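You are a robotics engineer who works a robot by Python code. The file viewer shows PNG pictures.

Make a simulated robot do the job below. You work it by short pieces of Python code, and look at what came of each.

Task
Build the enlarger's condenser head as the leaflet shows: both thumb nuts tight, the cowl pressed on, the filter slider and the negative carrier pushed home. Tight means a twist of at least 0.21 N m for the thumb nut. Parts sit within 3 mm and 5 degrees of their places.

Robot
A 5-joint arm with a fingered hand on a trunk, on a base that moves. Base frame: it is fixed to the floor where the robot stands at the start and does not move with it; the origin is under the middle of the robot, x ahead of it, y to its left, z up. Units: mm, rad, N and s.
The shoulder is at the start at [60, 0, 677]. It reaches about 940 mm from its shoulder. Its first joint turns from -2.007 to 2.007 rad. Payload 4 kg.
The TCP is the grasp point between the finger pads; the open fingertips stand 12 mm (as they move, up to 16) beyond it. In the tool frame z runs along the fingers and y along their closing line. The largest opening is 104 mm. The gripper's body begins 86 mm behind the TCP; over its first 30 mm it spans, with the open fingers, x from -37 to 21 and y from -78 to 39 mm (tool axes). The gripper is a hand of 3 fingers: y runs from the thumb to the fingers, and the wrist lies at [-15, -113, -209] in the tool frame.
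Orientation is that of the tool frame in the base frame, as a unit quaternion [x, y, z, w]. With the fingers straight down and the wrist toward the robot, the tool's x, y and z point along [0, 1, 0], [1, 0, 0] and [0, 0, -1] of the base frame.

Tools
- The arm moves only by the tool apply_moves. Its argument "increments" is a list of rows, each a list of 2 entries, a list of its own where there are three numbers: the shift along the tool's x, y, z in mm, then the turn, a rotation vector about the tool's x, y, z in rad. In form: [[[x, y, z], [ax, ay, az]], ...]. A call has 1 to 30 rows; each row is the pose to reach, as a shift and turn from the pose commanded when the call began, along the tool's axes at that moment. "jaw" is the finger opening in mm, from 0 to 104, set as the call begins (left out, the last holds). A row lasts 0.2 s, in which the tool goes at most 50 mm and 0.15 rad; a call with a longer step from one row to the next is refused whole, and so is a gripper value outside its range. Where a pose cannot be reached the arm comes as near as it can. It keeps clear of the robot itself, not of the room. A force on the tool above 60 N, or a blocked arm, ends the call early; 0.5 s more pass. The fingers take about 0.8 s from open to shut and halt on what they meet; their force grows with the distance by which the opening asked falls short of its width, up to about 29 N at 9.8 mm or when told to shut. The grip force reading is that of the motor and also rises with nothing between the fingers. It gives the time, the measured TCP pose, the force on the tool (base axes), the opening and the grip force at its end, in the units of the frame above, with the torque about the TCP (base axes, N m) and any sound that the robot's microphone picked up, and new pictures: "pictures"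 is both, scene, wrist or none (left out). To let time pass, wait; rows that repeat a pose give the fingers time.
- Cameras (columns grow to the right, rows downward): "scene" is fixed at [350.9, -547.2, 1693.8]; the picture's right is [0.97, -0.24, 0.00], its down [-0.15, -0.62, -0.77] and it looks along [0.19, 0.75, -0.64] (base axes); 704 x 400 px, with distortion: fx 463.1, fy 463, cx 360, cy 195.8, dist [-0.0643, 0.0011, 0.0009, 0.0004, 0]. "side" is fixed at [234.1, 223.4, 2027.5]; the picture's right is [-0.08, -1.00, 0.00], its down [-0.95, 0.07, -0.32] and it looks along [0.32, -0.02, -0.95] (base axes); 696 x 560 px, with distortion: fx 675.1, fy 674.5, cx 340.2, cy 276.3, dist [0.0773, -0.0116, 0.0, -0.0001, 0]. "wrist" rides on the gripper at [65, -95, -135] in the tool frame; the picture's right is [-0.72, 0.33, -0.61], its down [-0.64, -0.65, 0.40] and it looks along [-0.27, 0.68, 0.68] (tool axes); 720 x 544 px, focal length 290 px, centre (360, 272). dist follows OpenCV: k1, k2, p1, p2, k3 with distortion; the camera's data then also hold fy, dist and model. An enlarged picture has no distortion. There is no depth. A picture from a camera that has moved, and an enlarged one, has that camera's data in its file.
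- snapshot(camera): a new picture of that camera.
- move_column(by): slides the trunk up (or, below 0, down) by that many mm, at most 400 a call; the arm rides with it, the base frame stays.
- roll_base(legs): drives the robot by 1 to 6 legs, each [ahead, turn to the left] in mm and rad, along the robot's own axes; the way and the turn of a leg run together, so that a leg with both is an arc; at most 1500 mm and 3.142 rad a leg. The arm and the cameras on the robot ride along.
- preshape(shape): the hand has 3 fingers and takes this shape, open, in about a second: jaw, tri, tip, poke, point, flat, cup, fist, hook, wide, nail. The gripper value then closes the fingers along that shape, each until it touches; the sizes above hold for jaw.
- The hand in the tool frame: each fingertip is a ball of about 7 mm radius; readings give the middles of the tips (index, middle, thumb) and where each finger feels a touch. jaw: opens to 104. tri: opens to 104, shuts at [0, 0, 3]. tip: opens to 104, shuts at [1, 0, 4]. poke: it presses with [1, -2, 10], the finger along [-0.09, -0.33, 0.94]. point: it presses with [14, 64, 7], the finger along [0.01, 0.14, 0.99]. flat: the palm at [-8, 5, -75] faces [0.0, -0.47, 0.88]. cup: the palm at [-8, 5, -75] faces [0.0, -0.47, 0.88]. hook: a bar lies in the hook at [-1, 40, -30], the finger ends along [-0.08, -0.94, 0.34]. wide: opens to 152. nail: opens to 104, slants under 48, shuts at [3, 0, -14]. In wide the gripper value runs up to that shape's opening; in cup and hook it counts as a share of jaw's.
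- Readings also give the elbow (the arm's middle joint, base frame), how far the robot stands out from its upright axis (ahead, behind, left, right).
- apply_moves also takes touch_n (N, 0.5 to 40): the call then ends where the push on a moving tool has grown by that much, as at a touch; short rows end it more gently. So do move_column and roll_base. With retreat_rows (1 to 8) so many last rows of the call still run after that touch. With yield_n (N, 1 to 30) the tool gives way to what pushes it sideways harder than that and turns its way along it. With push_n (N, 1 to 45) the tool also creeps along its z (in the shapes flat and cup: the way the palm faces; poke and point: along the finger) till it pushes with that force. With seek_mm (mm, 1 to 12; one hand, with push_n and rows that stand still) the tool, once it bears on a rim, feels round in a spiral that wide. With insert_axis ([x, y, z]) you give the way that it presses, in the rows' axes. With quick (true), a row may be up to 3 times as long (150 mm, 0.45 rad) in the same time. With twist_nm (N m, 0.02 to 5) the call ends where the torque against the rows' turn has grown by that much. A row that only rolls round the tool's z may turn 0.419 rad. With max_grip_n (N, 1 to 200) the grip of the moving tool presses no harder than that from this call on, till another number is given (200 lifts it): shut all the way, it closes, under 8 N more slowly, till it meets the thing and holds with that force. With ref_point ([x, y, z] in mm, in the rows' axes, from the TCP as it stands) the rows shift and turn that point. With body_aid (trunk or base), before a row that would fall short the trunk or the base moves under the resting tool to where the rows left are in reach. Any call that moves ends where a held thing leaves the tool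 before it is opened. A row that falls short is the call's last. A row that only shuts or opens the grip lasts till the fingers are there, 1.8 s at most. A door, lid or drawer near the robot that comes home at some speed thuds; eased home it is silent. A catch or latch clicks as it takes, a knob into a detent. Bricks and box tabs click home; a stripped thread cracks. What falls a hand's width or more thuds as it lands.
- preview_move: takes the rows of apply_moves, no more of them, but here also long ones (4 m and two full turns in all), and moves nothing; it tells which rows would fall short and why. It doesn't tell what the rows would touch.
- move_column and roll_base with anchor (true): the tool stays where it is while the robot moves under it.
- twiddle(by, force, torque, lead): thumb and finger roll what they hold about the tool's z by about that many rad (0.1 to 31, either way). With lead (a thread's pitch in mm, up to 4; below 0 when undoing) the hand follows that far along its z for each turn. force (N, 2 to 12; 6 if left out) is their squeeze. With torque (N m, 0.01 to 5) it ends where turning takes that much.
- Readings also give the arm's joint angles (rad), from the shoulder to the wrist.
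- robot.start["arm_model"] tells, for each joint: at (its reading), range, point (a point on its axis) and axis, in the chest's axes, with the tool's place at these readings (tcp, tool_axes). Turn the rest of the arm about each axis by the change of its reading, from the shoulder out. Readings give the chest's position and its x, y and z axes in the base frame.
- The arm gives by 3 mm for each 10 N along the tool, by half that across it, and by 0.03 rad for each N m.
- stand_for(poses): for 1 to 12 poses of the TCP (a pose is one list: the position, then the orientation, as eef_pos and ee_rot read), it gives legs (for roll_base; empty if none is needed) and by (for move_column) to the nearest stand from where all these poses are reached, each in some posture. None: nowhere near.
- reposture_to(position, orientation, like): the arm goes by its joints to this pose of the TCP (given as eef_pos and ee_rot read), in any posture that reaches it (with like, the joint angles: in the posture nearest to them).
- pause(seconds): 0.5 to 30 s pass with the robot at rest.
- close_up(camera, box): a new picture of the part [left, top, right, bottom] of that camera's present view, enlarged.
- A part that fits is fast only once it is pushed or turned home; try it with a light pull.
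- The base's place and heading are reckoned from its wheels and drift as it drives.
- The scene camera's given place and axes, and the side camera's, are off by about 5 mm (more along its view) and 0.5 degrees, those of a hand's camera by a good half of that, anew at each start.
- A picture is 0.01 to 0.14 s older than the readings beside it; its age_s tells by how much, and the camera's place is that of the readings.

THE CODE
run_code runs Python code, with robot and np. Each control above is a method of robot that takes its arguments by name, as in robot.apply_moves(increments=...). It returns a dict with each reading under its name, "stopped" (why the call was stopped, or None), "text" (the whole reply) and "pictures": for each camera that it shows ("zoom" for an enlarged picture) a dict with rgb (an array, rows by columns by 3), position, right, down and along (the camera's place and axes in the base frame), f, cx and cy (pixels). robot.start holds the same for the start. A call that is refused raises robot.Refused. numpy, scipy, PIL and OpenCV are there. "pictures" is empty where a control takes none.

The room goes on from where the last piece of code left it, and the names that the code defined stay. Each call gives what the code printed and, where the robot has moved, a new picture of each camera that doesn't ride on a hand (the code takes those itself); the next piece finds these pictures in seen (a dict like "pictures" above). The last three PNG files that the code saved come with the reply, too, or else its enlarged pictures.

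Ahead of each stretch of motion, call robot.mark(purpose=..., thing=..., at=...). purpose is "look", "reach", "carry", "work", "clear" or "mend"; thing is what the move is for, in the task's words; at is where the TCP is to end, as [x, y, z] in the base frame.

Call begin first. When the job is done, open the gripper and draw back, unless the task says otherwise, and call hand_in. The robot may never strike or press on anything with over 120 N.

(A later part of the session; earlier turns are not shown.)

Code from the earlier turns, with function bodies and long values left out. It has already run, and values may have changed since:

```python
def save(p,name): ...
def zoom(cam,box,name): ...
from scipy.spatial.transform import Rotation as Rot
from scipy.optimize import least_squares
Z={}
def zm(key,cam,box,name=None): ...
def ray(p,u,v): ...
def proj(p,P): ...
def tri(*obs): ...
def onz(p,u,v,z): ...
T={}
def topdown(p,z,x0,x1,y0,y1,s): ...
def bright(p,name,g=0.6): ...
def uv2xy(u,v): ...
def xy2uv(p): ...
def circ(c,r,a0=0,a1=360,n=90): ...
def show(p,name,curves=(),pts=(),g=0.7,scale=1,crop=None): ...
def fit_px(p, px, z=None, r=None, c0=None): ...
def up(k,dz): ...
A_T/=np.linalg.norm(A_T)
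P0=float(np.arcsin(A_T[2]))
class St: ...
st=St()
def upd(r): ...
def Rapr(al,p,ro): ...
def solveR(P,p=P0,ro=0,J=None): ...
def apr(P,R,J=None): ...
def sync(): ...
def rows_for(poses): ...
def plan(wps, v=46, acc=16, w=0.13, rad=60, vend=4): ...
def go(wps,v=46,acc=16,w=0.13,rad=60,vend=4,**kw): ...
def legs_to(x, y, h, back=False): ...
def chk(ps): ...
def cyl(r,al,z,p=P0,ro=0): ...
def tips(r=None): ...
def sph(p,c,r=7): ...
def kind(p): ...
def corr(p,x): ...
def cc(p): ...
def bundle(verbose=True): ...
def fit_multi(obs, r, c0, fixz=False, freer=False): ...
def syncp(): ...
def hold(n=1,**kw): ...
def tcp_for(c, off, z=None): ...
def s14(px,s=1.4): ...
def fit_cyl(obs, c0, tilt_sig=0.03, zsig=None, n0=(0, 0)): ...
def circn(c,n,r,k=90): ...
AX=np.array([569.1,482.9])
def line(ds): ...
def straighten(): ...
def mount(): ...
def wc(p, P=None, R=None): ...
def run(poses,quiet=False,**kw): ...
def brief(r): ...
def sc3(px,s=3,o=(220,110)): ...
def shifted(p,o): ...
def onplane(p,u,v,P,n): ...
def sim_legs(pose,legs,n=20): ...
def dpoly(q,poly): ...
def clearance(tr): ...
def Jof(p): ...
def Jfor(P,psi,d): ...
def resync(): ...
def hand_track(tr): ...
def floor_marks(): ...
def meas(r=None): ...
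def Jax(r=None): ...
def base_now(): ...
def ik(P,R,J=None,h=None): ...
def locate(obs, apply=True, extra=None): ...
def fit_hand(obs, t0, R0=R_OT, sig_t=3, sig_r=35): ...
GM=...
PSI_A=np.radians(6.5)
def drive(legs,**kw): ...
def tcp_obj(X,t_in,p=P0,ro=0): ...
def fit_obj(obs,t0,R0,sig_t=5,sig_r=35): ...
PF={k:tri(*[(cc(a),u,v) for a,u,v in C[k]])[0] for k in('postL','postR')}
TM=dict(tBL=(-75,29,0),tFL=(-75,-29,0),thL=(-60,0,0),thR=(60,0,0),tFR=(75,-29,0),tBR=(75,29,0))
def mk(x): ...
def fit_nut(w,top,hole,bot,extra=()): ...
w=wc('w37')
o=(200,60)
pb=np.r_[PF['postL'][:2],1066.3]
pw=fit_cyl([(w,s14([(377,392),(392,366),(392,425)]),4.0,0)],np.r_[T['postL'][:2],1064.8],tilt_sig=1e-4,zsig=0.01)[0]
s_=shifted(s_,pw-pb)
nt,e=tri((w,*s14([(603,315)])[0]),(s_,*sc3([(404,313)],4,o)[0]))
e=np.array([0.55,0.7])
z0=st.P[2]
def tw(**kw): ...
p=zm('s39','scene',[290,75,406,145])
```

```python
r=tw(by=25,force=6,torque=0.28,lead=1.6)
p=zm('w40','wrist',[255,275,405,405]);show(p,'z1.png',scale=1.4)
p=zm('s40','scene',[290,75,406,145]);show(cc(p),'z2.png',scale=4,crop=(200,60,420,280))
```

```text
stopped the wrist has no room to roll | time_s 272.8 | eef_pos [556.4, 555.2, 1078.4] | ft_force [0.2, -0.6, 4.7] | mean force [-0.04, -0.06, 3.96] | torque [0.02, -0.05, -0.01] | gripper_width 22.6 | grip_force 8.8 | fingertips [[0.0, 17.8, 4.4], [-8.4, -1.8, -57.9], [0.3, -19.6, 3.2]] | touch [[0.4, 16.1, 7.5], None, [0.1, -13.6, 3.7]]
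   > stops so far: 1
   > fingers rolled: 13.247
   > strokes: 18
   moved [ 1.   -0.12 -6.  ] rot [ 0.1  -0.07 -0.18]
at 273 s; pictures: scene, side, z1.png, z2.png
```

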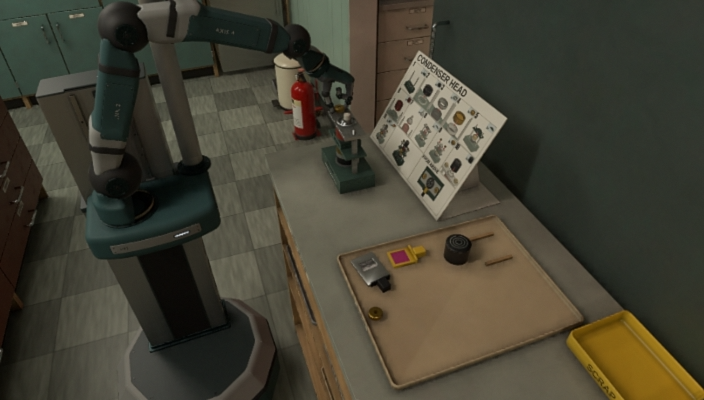

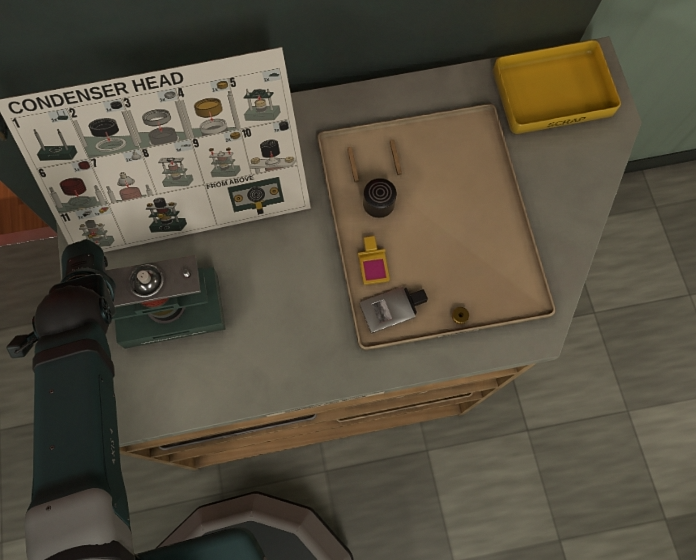

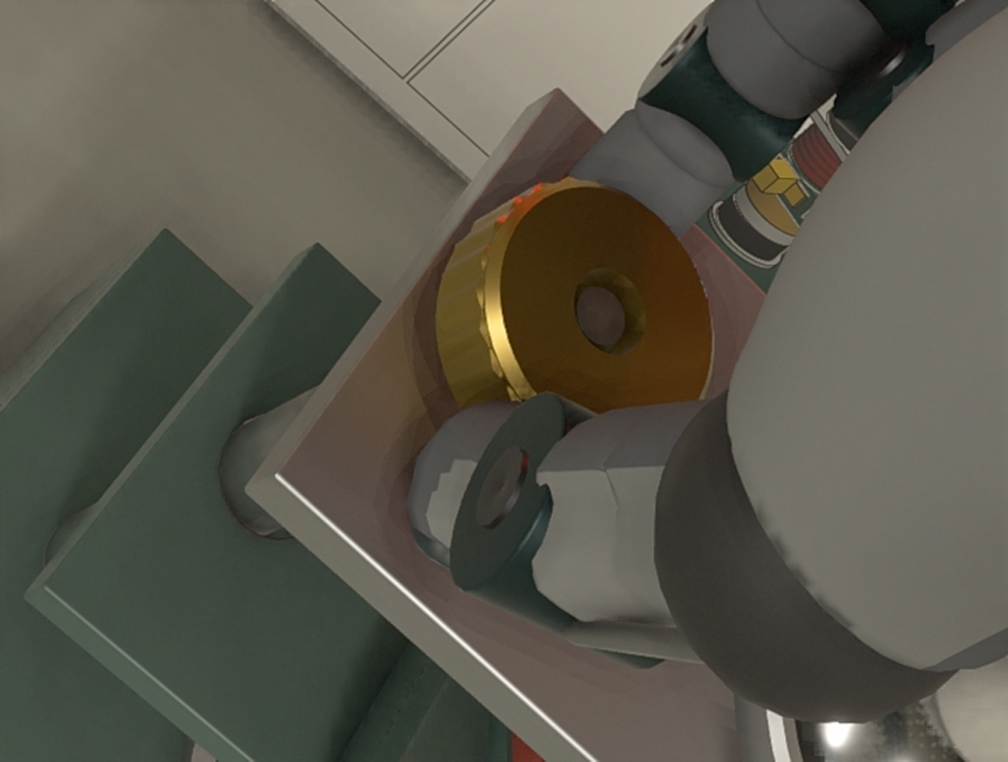

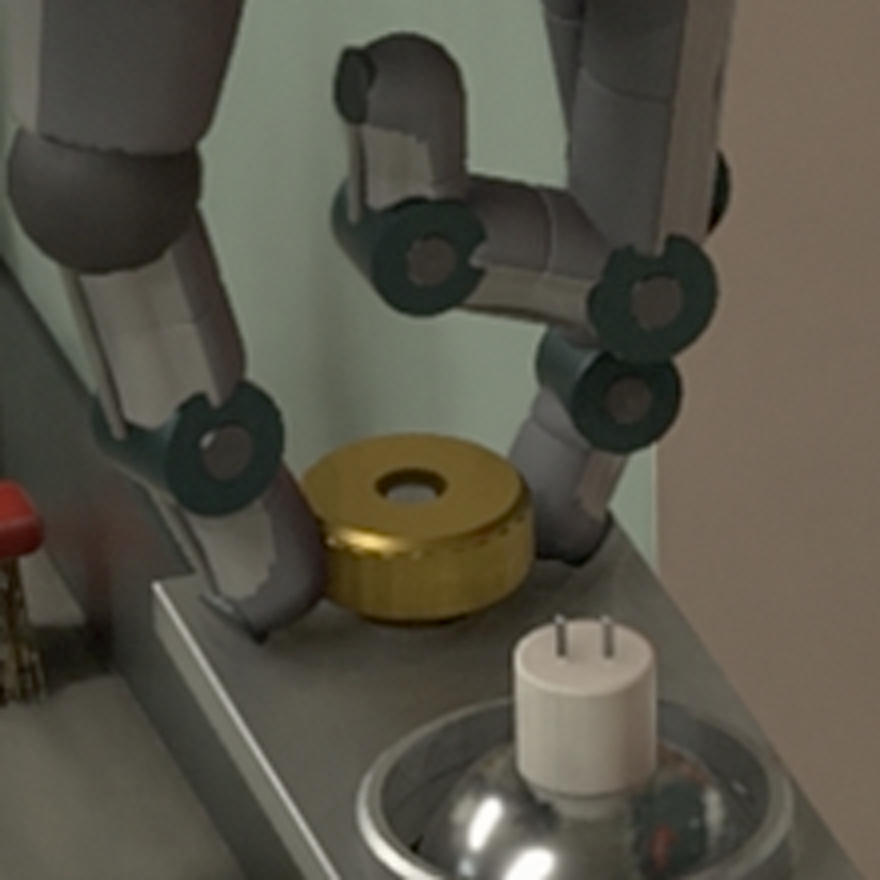

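```python
r=run(line([[0,0,1],[0,0,2.5]]),jaw=33,max_grip_n=200)
r=tw(by=3,force=12,torque=0.25,lead=0.2)
print(r['text'])
p=zm('w41','wrist',[255,275,405,405]);show(p,'z1.png',scale=1.4)
p=zm('s41','scene',[290,75,406,145]);show(cc(p),'z2.png',scale=4,crop=(200,60,420,280))
```

```text
time_s 273.7 | eef_pos [555.1, 556.9, 1081.5] | ft_force [-0.6, 0.4, 0.3] | torque [-0.01, 0.0, -0.02] | gripper_width 29.7 | grip_force 0.1 | fingertips [[0.5, 22.5, 3.4], [-8.4, -1.8, -57.9], [-0.9, -22.9, 3.0]]
   > stops so far: 1
   meas-cmd [-0.22  1.28  2.9 ] [ 0.1  -0.07 -0.18] q [-1.627, 0.23, 0.0, 1.695, 0.0, 0.569, 0.003]
stopped the wrist has no room to roll | time_s 286.4 | eef_pos [555.5, 556.0, 1078.3] | ft_force [1.2, 0.8, 2.9] | mean force [1.02, 1.07, 3.86] | torque [0.02, 0.01, -0.01] | gripper_width 23.9 | grip_force 11.8 | fingertips [[0.3, 17.2, 4.2], [-8.3, -2.6, -57.2], [-0.4, -19.0, 2.2]] | touch [[0.1, 13.6, 4.9], None, [-1.2, -15.0, 2.7]]
   > stops so far: 1
   > fingers rolled: 0.925
   > strokes: 2
   moved [ 0.38 -0.91 -3.2 ] rot [ 0.19 -0.14 -0.18]
time_s: 286.4
eef_pos: [555.5, 556.0, 1078.3]
ee_rot: [0.622, 0.783, 0.002, 0.0]
ft_force: [1.2, 0.8, 2.9]
mean force: [1.02, 1.07, 3.86]
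torque: [0.02, 0.01, -0.01]
gripper_width: 23.9
grip_force: 11.8
shape: tip
fingertips: [[0.3, 17.2, 4.2], [-8.3, -2.6, -57.2], [-0.4, -19.0, 2.2]]
touch: [[0.1, 13.6, 4.9], -, [-1.2, -15.0, 2.7]]
joint angles: [-1.628, 0.234, 0.0, 1.696, 0.0, 0.562, 0.003]
elbow: [115.8, 436.2, 1378.0]
trunk travel left (down, up): [-570.0, 420.0]
robot x, y, heading: [-9.3, 470.7, -1.398]
stands out: [286.0, 286.0, 616.0, 326.0]
chest position: [-9.3, 468.9, 1056.6]
chest axes: [[0.1742, -0.9847, 0.0001], [0.9847, 0.1742, -0.0001], [0.0001, 0.0002, 1.0]]
stops so far: 1
fingers rolled: 0.925
strokes: 2
stopped: the wrist has no room to roll
at 286 s; pictures: scene, side, z1.png, z2.png
```

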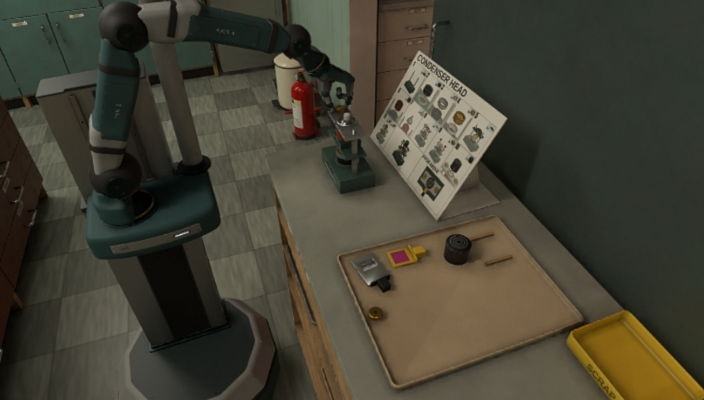

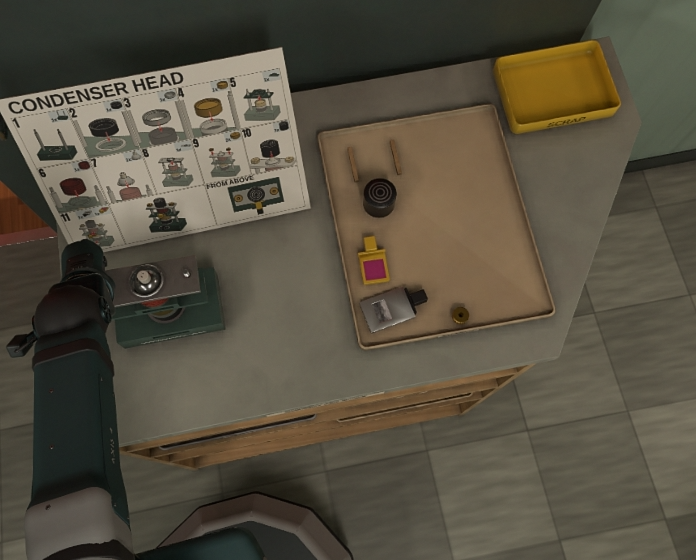

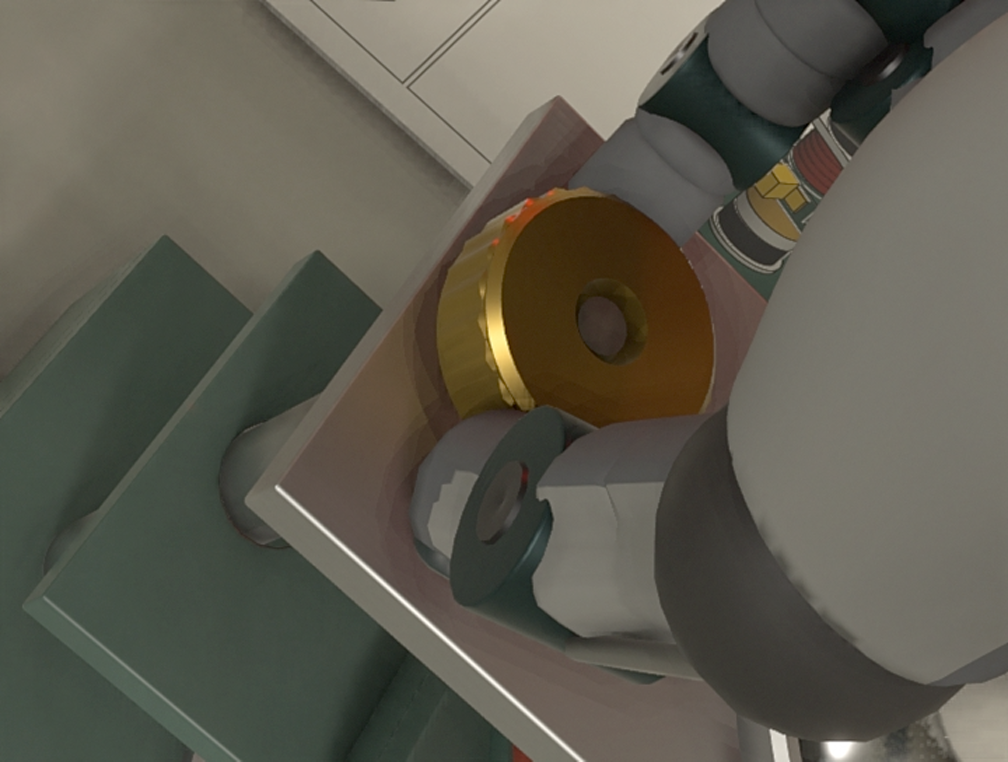

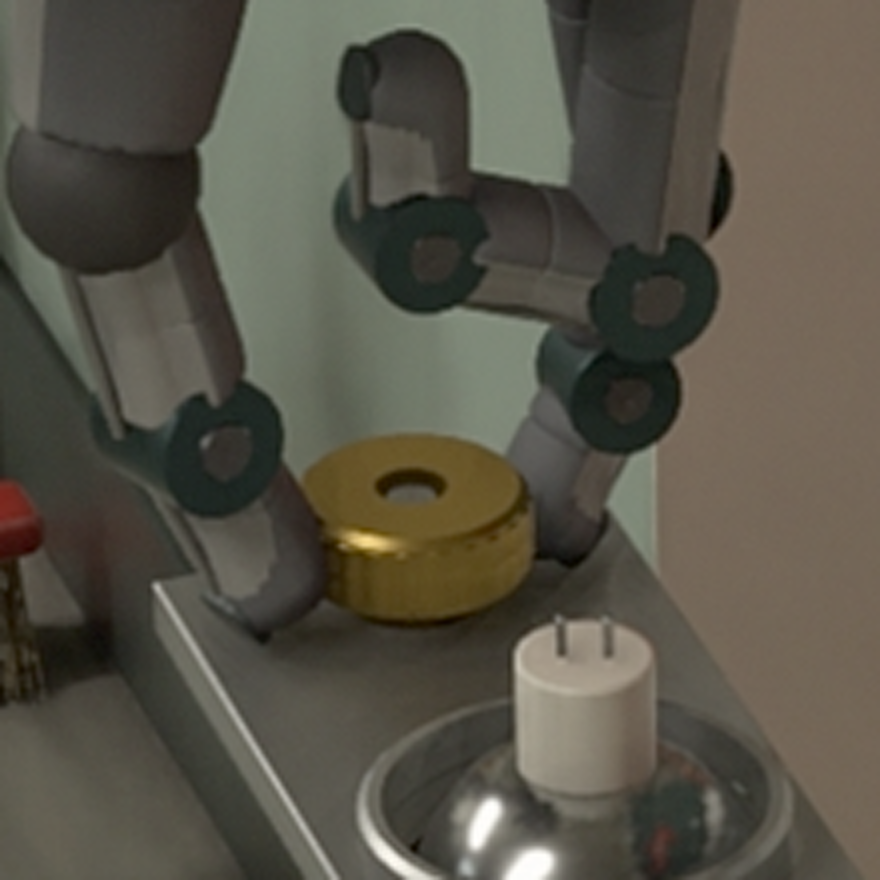

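```python
def lean(phi):
    p=np.arcsin(A_T[2]*np.cos(phi));return p,np.arcsin(np.clip(np.sin(phi)/np.cos(p),-1,1))
PIN=np.array([-0.2,-0.5,3.3])
def lean_poses(C,phis):
    return [tcp_obj(C,PIN,*lean(np.radians(f))) for f in phis]
Cn=st.P+st.R@PIN
ps=lean_poses(Cn,np.arange(2,20.1,2));print([round(np.degrees(np.arctan2(R[1,1],R[0,1])),1) for P,R in ps]);chk(ps)
print(robot.preview_move(increments=rows_for(ps))['text'])
r=run(ps,jaw=0,twist_nm=0.24,pictures='wrist');print(np.degrees(apr(*meas())))
p=zm('w42','wrist',[255,275,405,405]);show(p,'z1.png',scale=1.4)
p=zm('s42','scene',[290,75,406,145]);show(cc(p),'z2.png',scale=4,crop=(200,60,420,280))
```

```text
[np.float64(9.4), np.float64(6.5), np.float64(3.7), np.float64(0.9), np.float64(-1.8), np.float64(-4.4), np.float64(-6.9), np.float64(-9.4), np.float64(-11.7), np.float64(-13.9)]
n 10 qmin [-1.62  0.18  1.71  0.41  0.06] qmax [-1.6   0.23  1.84  0.55  0.54] True
every row is in reach
fingertips at the last pose, as now bent (base frame): [[573.0, 552.0, 1075.0], [547.0, 528.0, 1131.0], [538.0, 559.0, 1076.0]]
stopped stopped in row 9: the torque grew by the amount asked; the commanded pose is now the measured one | time_s 288.9 | eef_pos [556.4, 559.7, 1079.3] | ft_force [2.5, 10.7, -0.4] | torque [-0.02, -0.01, 0.04] | gripper_width 19.6 | grip_force 28.9 | fingertips [[0.4, 13.8, 3.6], [-8.1, -1.7, -58.3], [7.0, -14.0, 0.4]] | touch [[-0.1, 11.0, 2.8], None, [4.1, -10.2, 1.2]]
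   > stops so far: 1
   meas-cmd [0. 0. 0.] [ 1.22 -0.13 -1.05] q [-1.611, 0.197, 0.0, 1.777, 0.0, 0.475, 0.428]
[11.2  50.44 24.3 ]
at 290 s; pictures: scene, side, z1.png, z2.png
```

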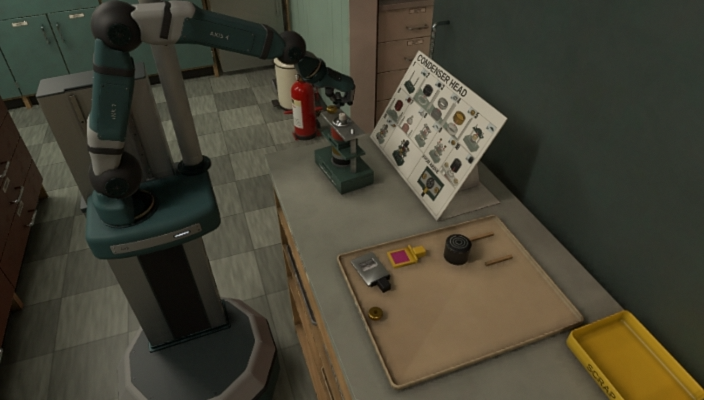

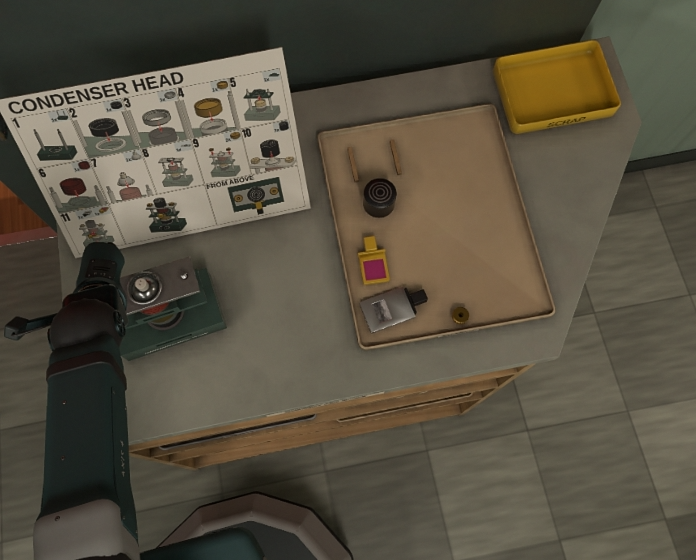

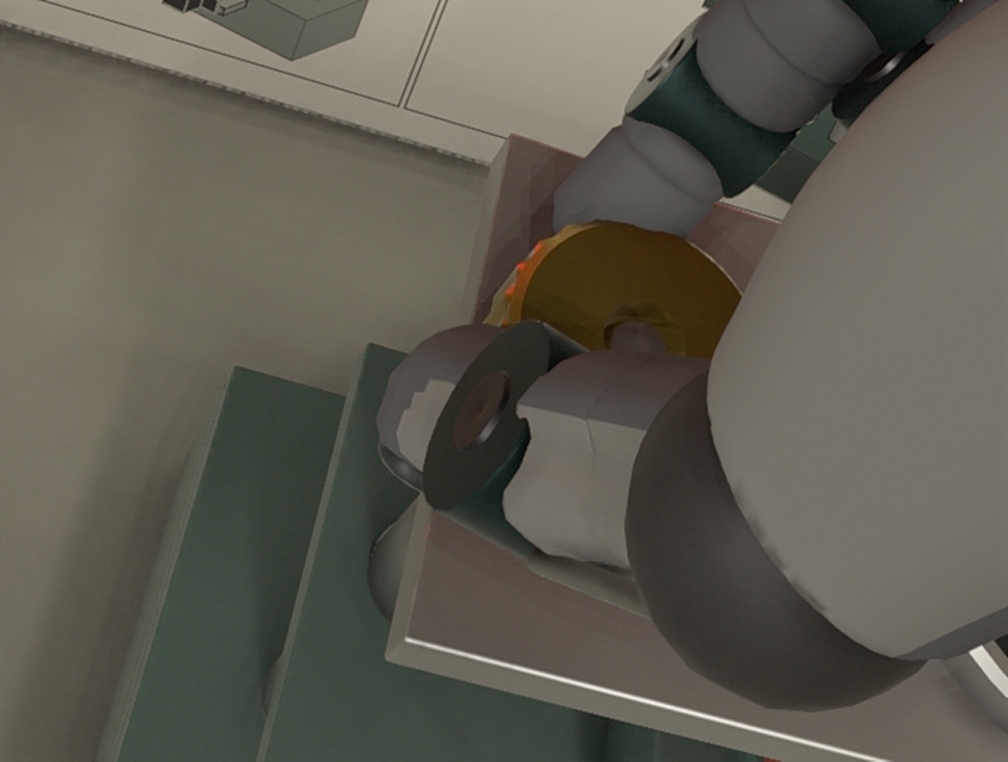

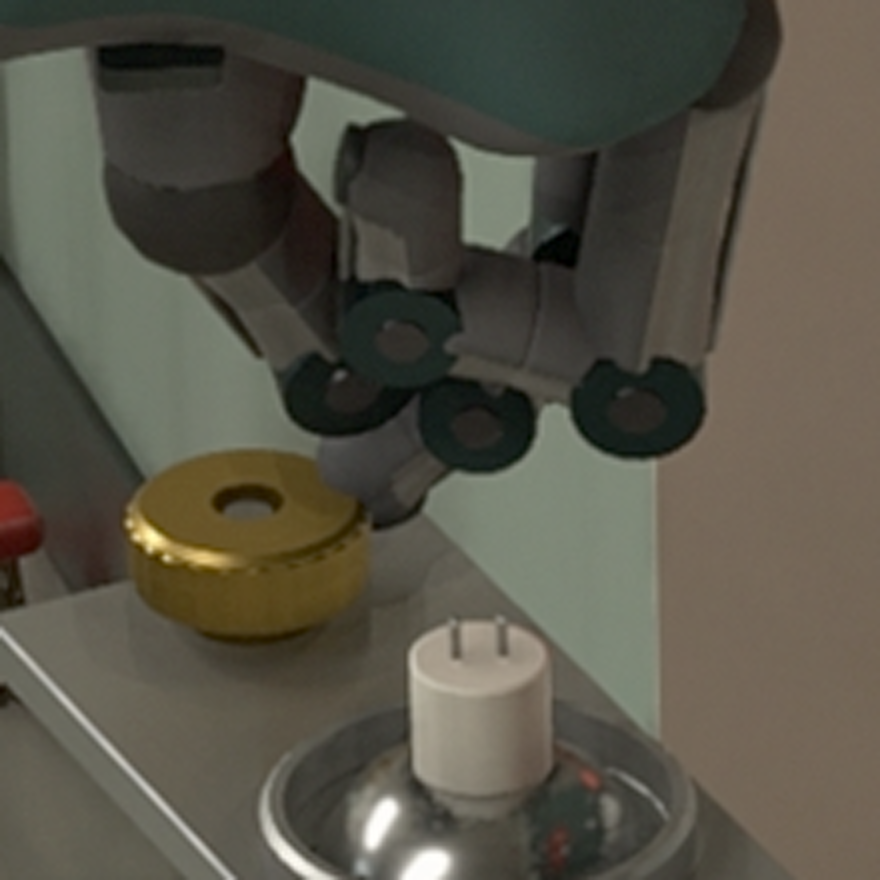

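```python
sync()
robot.mark(purpose='mend',thing='thumb nut',at=[float(x) for x in st.P+[0,3,35]])
al,p_,ro_=apr(st.P,st.R)
r=run([(st.P+[0,1.5,0],solveR(st.P+[0,1.5,0],p_,ro_)),(st.P+[0,3,0.5],solveR(st.P+[0,3,0.5],p_,ro_))],jaw=44,max_grip_n=14)
r=go([[*(st.P+[0,0,18]),p_,ro_],[*(st.P+[-8,-4,38]),P0,0]],v=14,acc=7,w=0.1,rad=12,pictures='wrist')
p=zm('w43','wrist',[170,230,520,544]);show(p,'z3.png',scale=1.4)
p=zm('s43','scene',[285,85,415,200]);show(p,'z2.png',scale=3,crop=(200,20,500,390))
p=zm('d43','side',[100,245,240,365]);show(p,'z1.png',scale=1.4)
```

```text
time_s 290.7 | eef_pos [558.1, 558.8, 1088.4] | ft_force [8.5, 2.0, 11.5] | torque [0.0, 0.38, -0.04] | gripper_width 42.3 | grip_force 0.1 | fingertips [[0.1, 29.3, 3.9], [-8.7, -4.1, -46.5], [0.7, -24.2, 2.4]] | touch [None, None, [-3.7, -30.7, -0.2]]
   > stops so far: 1
   meas-cmd [ 1.68 -3.93  8.6 ] [ 0.18 -0.19 -0.14] q [-1.611, 0.199, 0.0, 1.754, 0.0, 0.494, 0.426]
time_s 293.5 | eef_pos [547.2, 556.2, 1117.4] | ft_force [-0.8, 0.2, 0.7] | torque [0.0, -0.05, -0.02] | gripper_width 43.5 | grip_force 0.0 | fingertips [[0.1, 29.3, 3.9], [-8.7, -4.1, -46.5], [-0.3, -30.0, 3.1]]
   > stops so far: 1
   meas-cmd [-1.26 -2.34 -0.4 ] [ 0.18 -0.14 -0.37] q [-1.63, 0.188, 0.0, 1.646, 0.0, 0.658, 0.002]
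at 294 s; pictures: scene, side, z3.png, z2.png, z1.png
```

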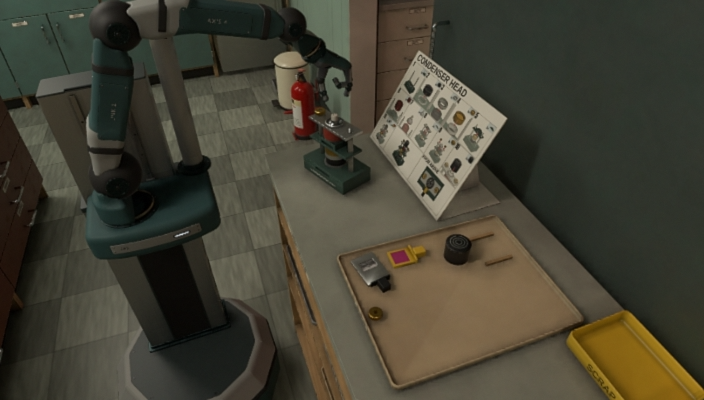

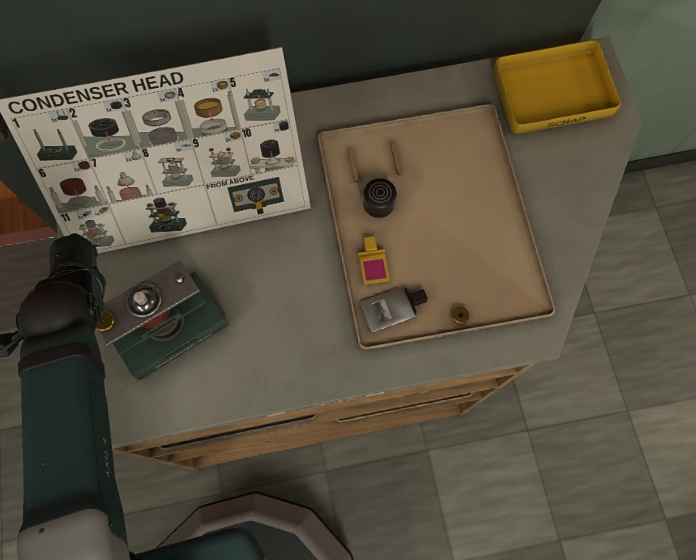

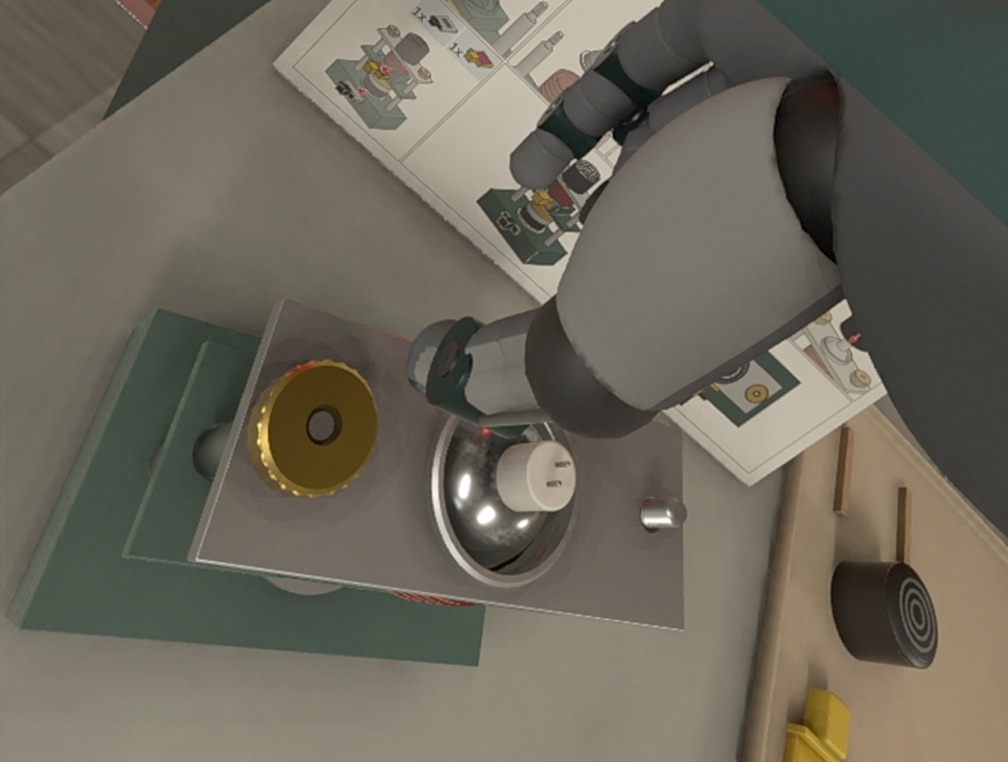

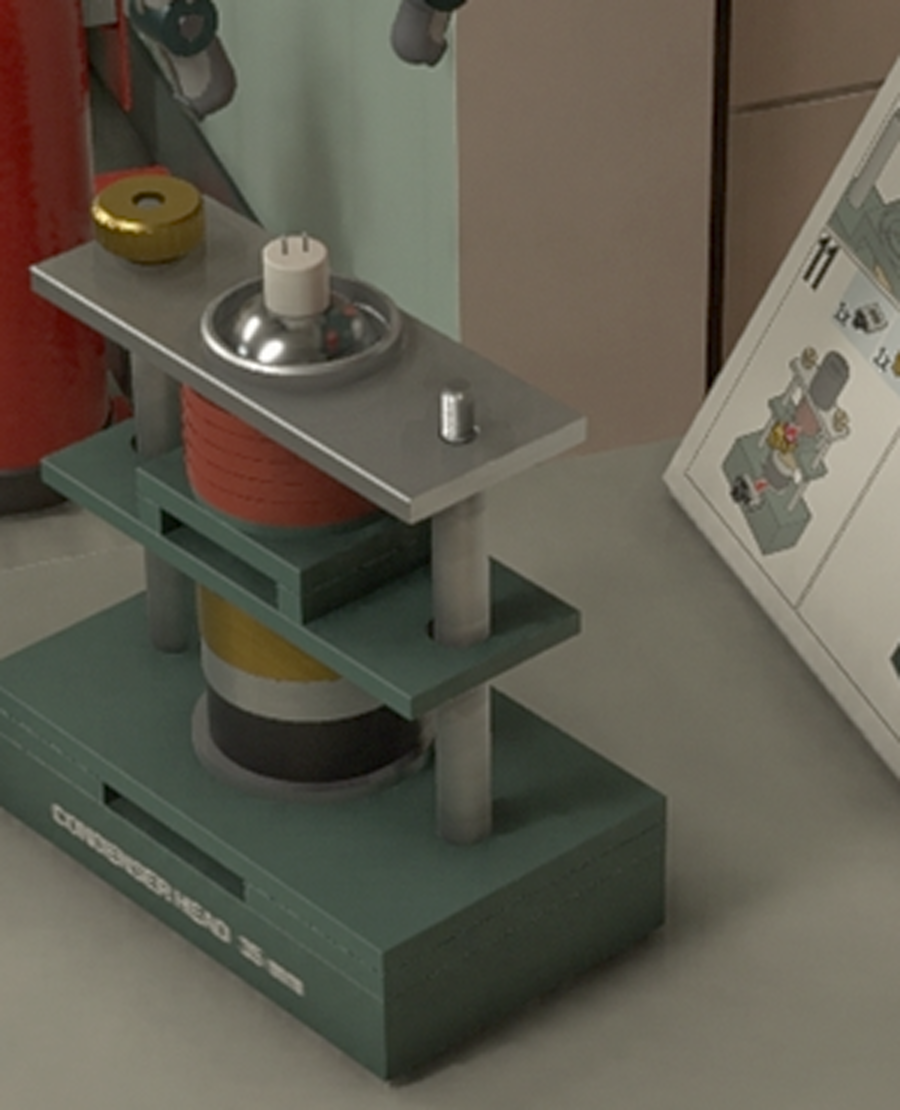

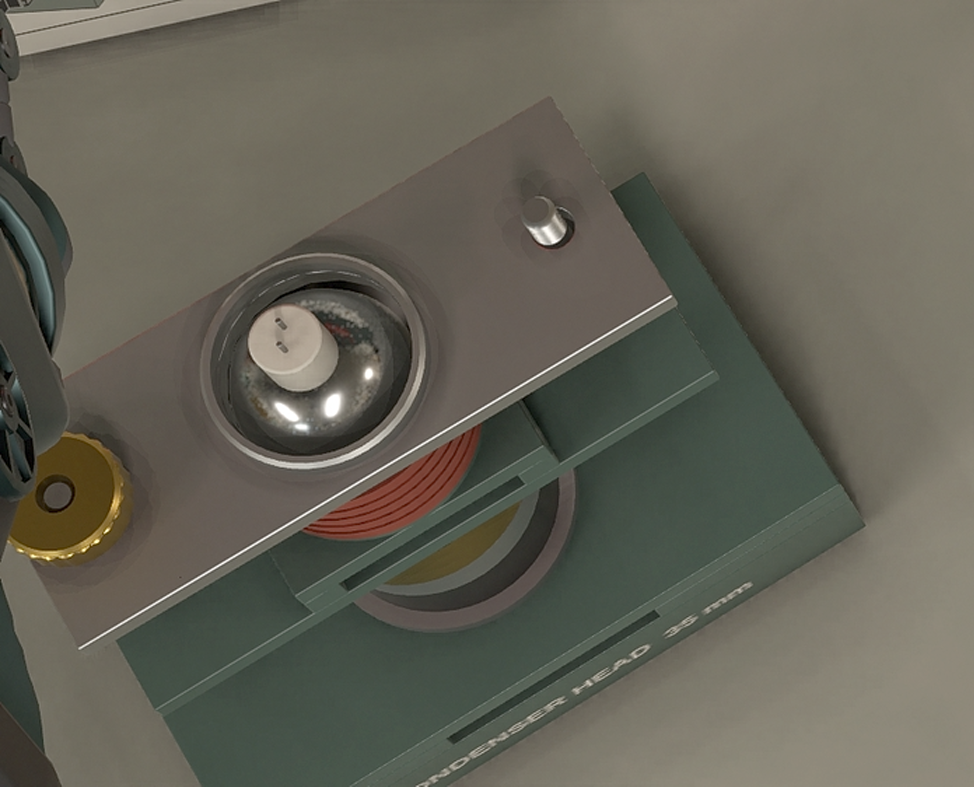

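```python
RA0=Rot.from_euler('z',PSI_A-np.pi/2).as_matrix();A0=np.r_[AX,0]
BM={k:RA0.T@(T[k]-A0) for k in('bFL','bFR','bBR','bFLb','bFRb','postL','postR')};print(BM)
BM=dict(bFL=(-84.8,-49.5,944.6),bFR=(84.8,-49.5,944.6),bBR=(84.8,49.5,944.6),bBL=(-84.8,49.5,944.6),bFLb=(-84.8,-49.5,902),bFRb=(84.8,-49.5,902),postL=(-60,0,1079.5),postR=(60,0,1079.5))
for k,v in TM.items(): BM[k]=(v[0],v[1],1065.5)
for k,v in GM.items(): BM[k]=(v[0],v[1],v[2]+1007.4)
BM={k:np.array(v,float) for k,v in BM.items()}
def fit_asm(obs,A=None):
    t,R=A or st.A
    def pose(x): return t+[x[0],x[1],0],Rot.from_euler('z',x[2]*1e-3).as_matrix()@R
    def f(x):
        t_,R_=pose(x);out=[]
        for q,k,uv in obs:
            Y=t_+R_@BM[k]+[0,0,x[3]];out+=list((proj(q,Y)[0]-uv)*np.linalg.norm(Y-q['position'])/q['f']/0.4)
        return out+[x[3]/1.0]
    s=least_squares(f,np.zeros(4),loss='soft_l1');t,R=pose(s.x)
    print('assembly',t[:2],'yaw %.2f'%np.degrees(np.arctan2(R[1,1],R[0,1])),'dz %.2f'%s.x[3],'res',np.round(s.fun*.4,1));return t,R
def AP(k): return st.A[0]+st.A[1]@(BM[k] if isinstance(k,str) else np.array(k,float))
o=(200,20)
obs=[(cc('d43'),k,s14([v])[0]) for k,v in dict(tBR=(551,96),tFR=(672,297),tFL=(80,649),postR=(538,211),bFR=(840,483),bBR=(643,172),bFRb=(864,525)).items()]
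obs+=[(cc('s43'),k,sc3([v],3,o)[0]) for k,v in dict(tFL=(31,268),tFR=(411,501),tBR=(585,418),postR=(456,391),bFR=(384,953),bBR=(666,797),bFRb=(388,1080)).items()]
st.A=fit_asm(obs,(A0-[22,5,0],Rot.from_euler('z',0.38).as_matrix()@RA0))
print('nut top',tri((cc('d43'),*s14([(56,494)])[0]),(cc('s43'),*sc3([(149,201)],3,o)[0])),AP('postL'),AP('postR'))
obs=[(Z['w43'],AP(k),s14([v])[0]) for k,v in dict(tFL=(196,559),tFR=(684,629),tBL=(286,300),bFL=(21,627),bFR=(478,665),bBL=(158,309)).items()]+[(Z['w43'],T['cowl'],s14([(917,613)])[0])]
locate(obs)
```

```text
{'bFL': array([-84.88, -49.33, 944.61]), 'bFR': array([ 84.46, -49.83, 944.58]), 'bBR': array([ 84.71,  49.27, 944.61]), 'bFLb': array([-84.5 , -49.76, 902.02]), 'bFRb': array([ 84.65, -49.88, 902.02]), 'postL': array([ -59.76,   -0.61, 1079.28]), 'postR': array([  60.14,   -0.45, 1079.25])}
assembly [538.99 485.76] yaw 28.66 dz 0.97 res [-0.9 -0.1 -0.2  0.2 -1.1  1.2 -0.3 -0.1  0.3  1.   1.4  0.5  1.1  1.1  0.   0.3  0.1  0.3  1.  -0.3  1.  -1.4  0.2 -0.3  0.7 -0.1  0.1  0.3  0.4]
nut top (array([ 509.57,  537.8 , 1082.05]), [0.3, 0.3]) [ 510.21  538.41 1079.5 ] [ 567.76  433.11 1079.5 ]
locate [ 0.21 -3.24 -0.18 -0.66 -8.82 -6.86] res mm [-0.3  0.9 -0.2 -0.  -1.  -0.8  0.2 -0.1  0.9  0.5  0.7 -0.2 -0.1 -0. ]
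G yaw deg -1.0335844829017276 t [-4.19 -3.49  0.  ] tool yaw 12.292204001753813 base uv [ 48.61 462.99]
at 294 s; pictures: none, as the robot has not moved
```

```python
for k in TM: BM[k][2]=1066.6
st.R=solveR(st.P)
obs=[(Z['w43'],AP(k),s14([v])[0]) for k,v in dict(tFL=(196,559),tFR=(684,629),tBL=(286,300),bFL=(21,627),bFR=(478,665),bBL=(158,309)).items()]+[(Z['w43'],T['cowl'],s14([(917,613)])[0])]
locate(obs)
G=tcp_for(T['nut2'],(0.2,0),919.5);R=solveR(G)
rim=[onz(cc('t5_sd'),*uv,912.5) for uv in [(30,535),(330,487),(660,422)]];print(rim)
th=G+R@[0,-25,3];d_=(rim[2]-rim[0]);d_/=np.linalg.norm(d_);q=th-rim[0];print(th,'to rim line',np.linalg.norm(q-d_*(q@d_)))
print('carrier knob in tool',R.T@(T['cknob']-G))
robot.mark(purpose='reach',thing='second thumb nut',at=G.tolist())
wps=[[560,470,1135],[540,250,1110],[G[0],G[1],1020],[G[0],G[1],960]]
ps=plan(wps,rad=[40,150,40],v=47,acc=14); chk(ps)
r=run(ps,jaw=37,pictures='wrist')
p=zm('w44','wrist',[230,280,410,430]);show(wc(p),'z1.png',[circ(T['nut2'],13,n=30)],scale=1.4)
```

```text
locate [ 0.17 -0.18  0.71  0.29 -7.52 -2.57] res mm [-0.5  0.9  0.1  0.1 -1.  -0.9  0.1 -0.3  0.5  0.4  0.5 -0.1 -0.2 -0.1]
G yaw deg -1.028151941758571 t [-3.97 -3.72  0.  ] tool yaw 12.297449066705394 base uv [ 48.75 462.73]
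[array([487.74,  42.06, 912.5 ]), array([494.86, -45.41, 912.5 ]), array([ 506.35, -143.07,  912.5 ])]
[499.     9.15 916.5 ] to rim line 8.87263679039779
carrier knob in tool [ 75.3  -14.82  -2.85]
n 17 qmin [-1.61  0.13  1.47  0.39 -0.  ] qmax [-0.71  0.59  1.71  0.69  0.  ] True
time_s 297.3 | eef_pos [523.7, 5.5, 959.6] | ft_force [-0.6, 0.2, 0.0] | torque [-0.03, 0.04, 0.01] | gripper_width 37.4 | grip_force 0.1 | fingertips [[-0.4, 24.8, 3.8], [-8.7, -4.1, -46.5], [-0.2, -26.9, 3.3]]
   > stops so far: 1
   meas-cmd [ 1.62 -0.66 -0.4 ] [-0.01 -0.26  0.17] q [-0.716, 0.599, 0.0, 1.504, 0.0, 0.391, 0.0]
at 297 s; pictures: scene, side, z1.png
```

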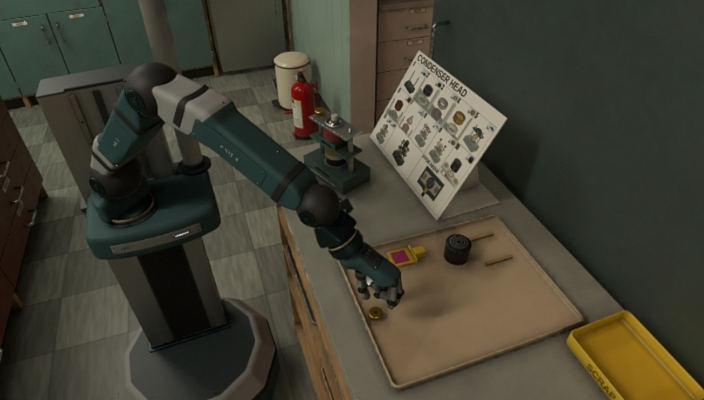

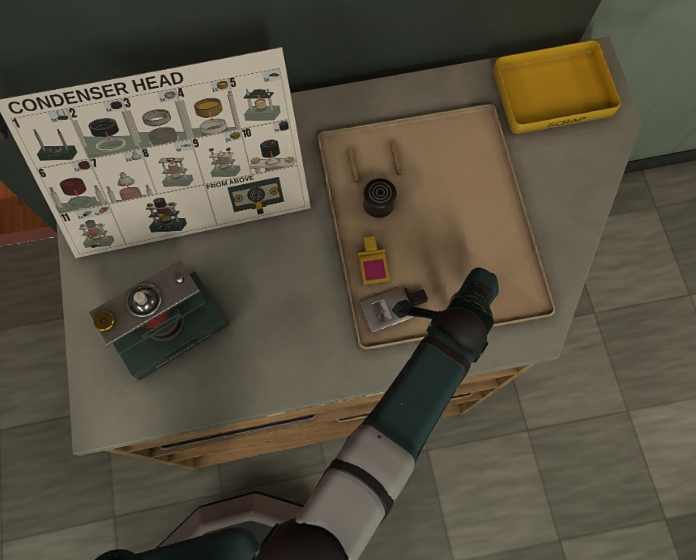

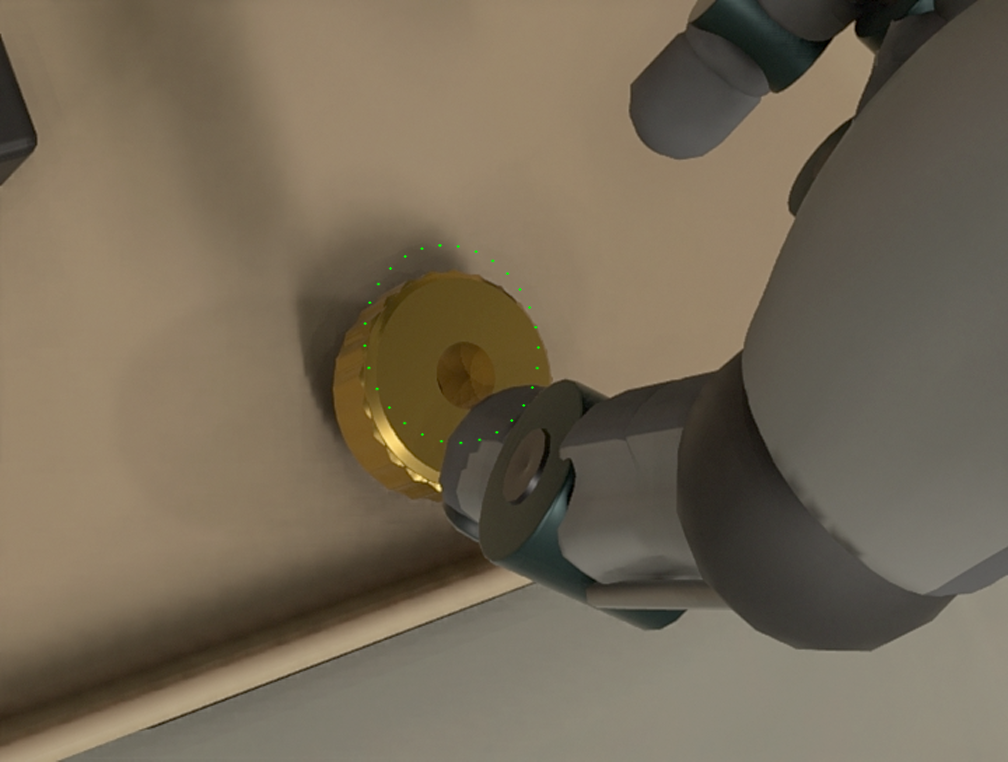

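```python
import inspect
from PIL import Image
for c in ['scene','side']:
    r=robot.snapshot(camera=c); Image.fromarray(r['pictures'][c]['rgb']).resize((int(r['pictures'][c]['rgb'].shape[1]*1.5),int(r['pictures'][c]['rgb'].shape[0]*1.5))).save(f'ov_{c}.png')
zm('w45','wrist',[245,275,405,415])
c=onz(wc('w44'),*s14([(466,375)])[0],920.3);print(c)
show(wc('w45'),'w45.png',curves=[circ(c,11.0)],pts=[c,T['nut2']],scale=1.4)
```

```text
[513.65  -7.7  920.3 ]
at 297 s; pictures: ov_scene.png, ov_side.png, w45.png
```

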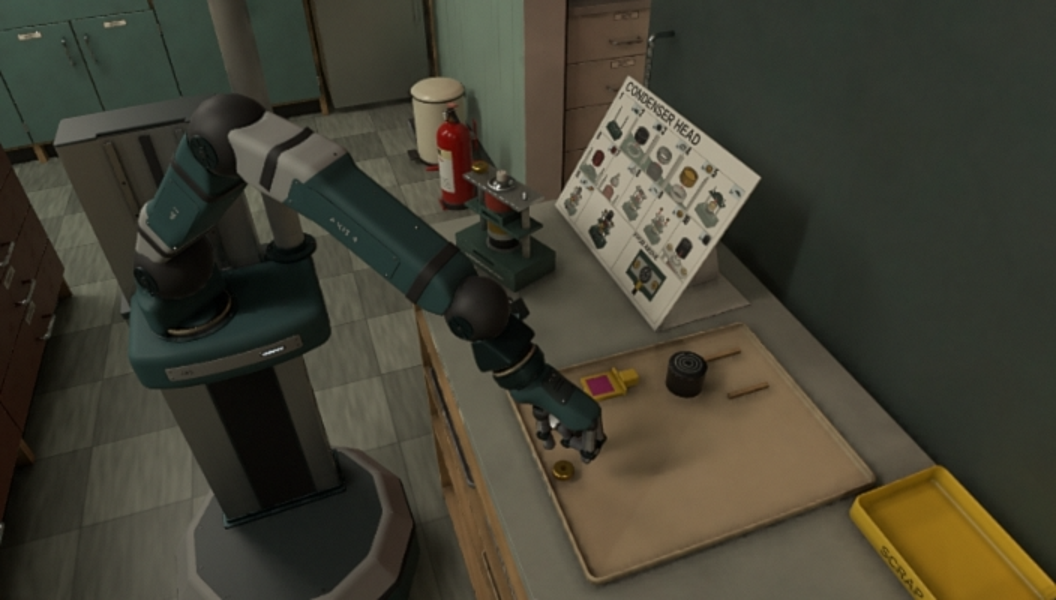

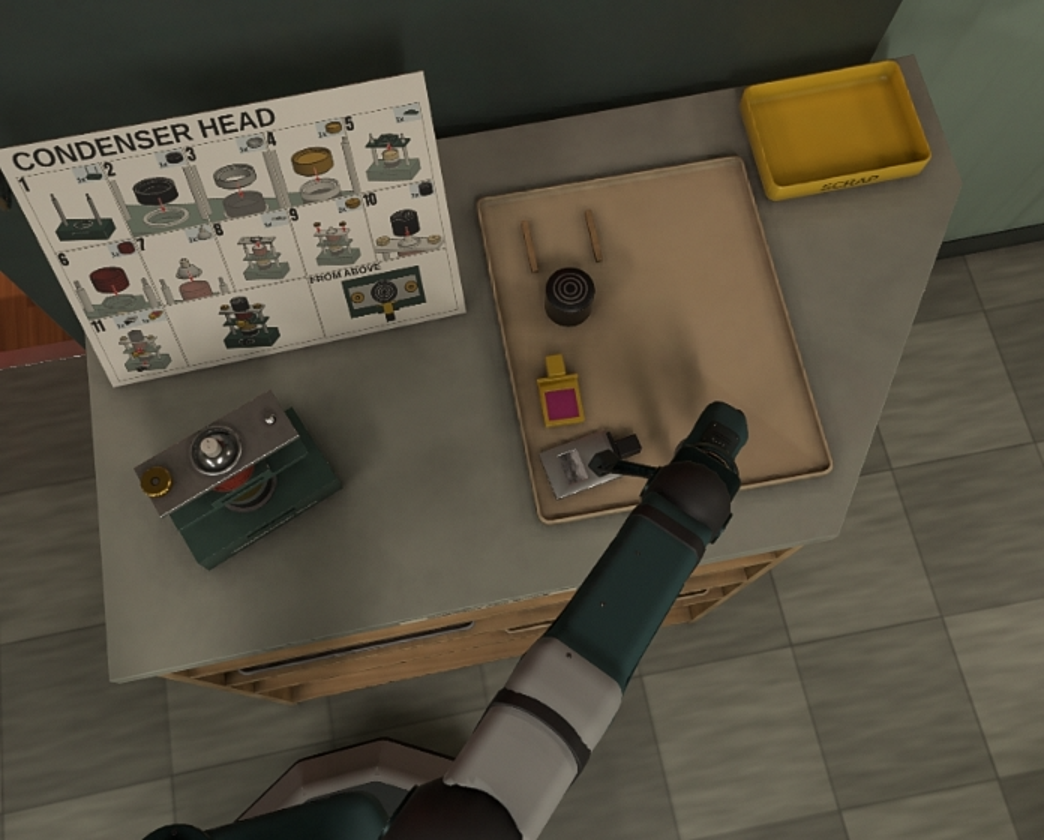

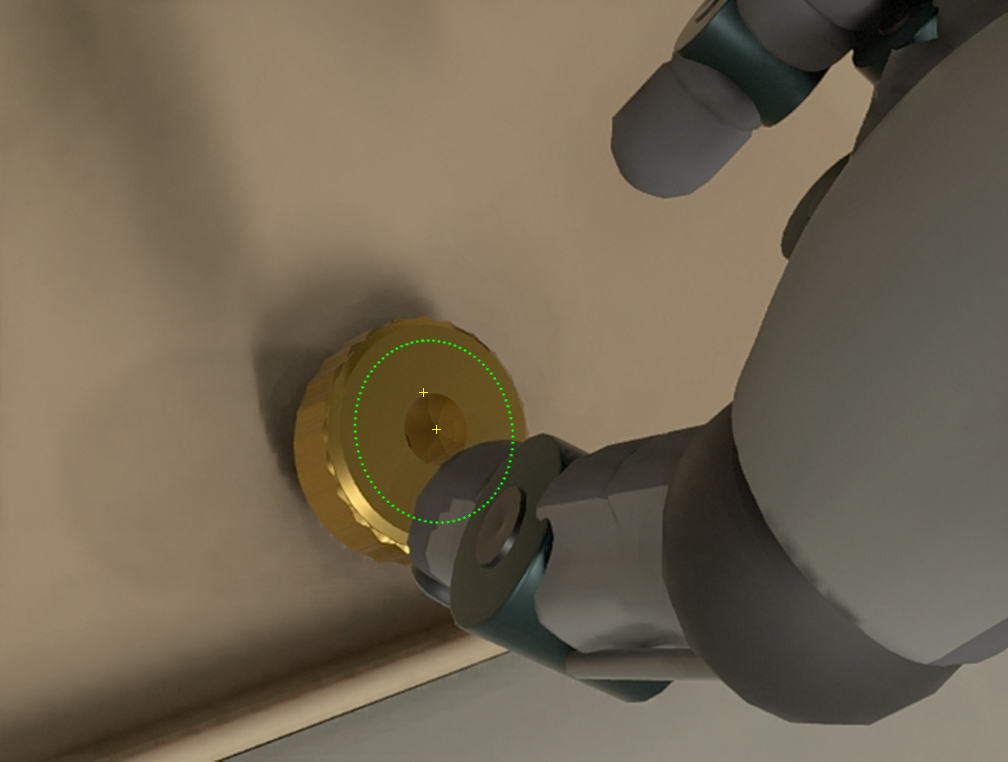

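```python
G=tcp_for(c,(0.0,1.2),919.5);d=G-st.P;print(G,d)
robot.mark(purpose='reach',thing='thumb nut',at=G.tolist())
r=run(line([d*[0.5,0.5,0.15],d*[1,1,0.35],d*[1,1,0.55],d*[1,1,0.72],d*[1,1,0.86],d*[1,1,0.95],d]),touch_n=3)
if not r['stopped']:
    r=hold(2,jaw=0,max_grip_n=10)
zm('w46','wrist',[245,275,405,415]);show(wc('w46'),'w46.png',pts=[c,st.P],scale=1.4)
```

```text
[512.73  -6.92 919.5 ] [ -5.39   0.04 -40.5 ]
stopped stopped in row 6: the force on the tool changed by as much as was asked; the commanded pose now lies on the row's line, as far along as the tool got | time_s 299.5 | eef_pos [517.5, 5.6, 927.6] | ft_force [0.3, -0.7, 1.5] | torque [0.03, 0.03, 0.02] | gripper_width 37.5 | grip_force 0.0 | fingertips [[-0.4, 24.8, 3.8], [-8.7, -4.1, -46.5], [-0.2, -26.9, 3.3]] | touch [None, None, [-6.3, -29.2, 10.7]]
   > stops so far: 1
   meas-cmd [0. 0. 0.] [-0.21 -0.09  0.06] q [-0.712, 0.632, 0.0, 1.546, 0.0, 0.314, -0.003]
at 299 s; pictures: scene, side, w46.png
```

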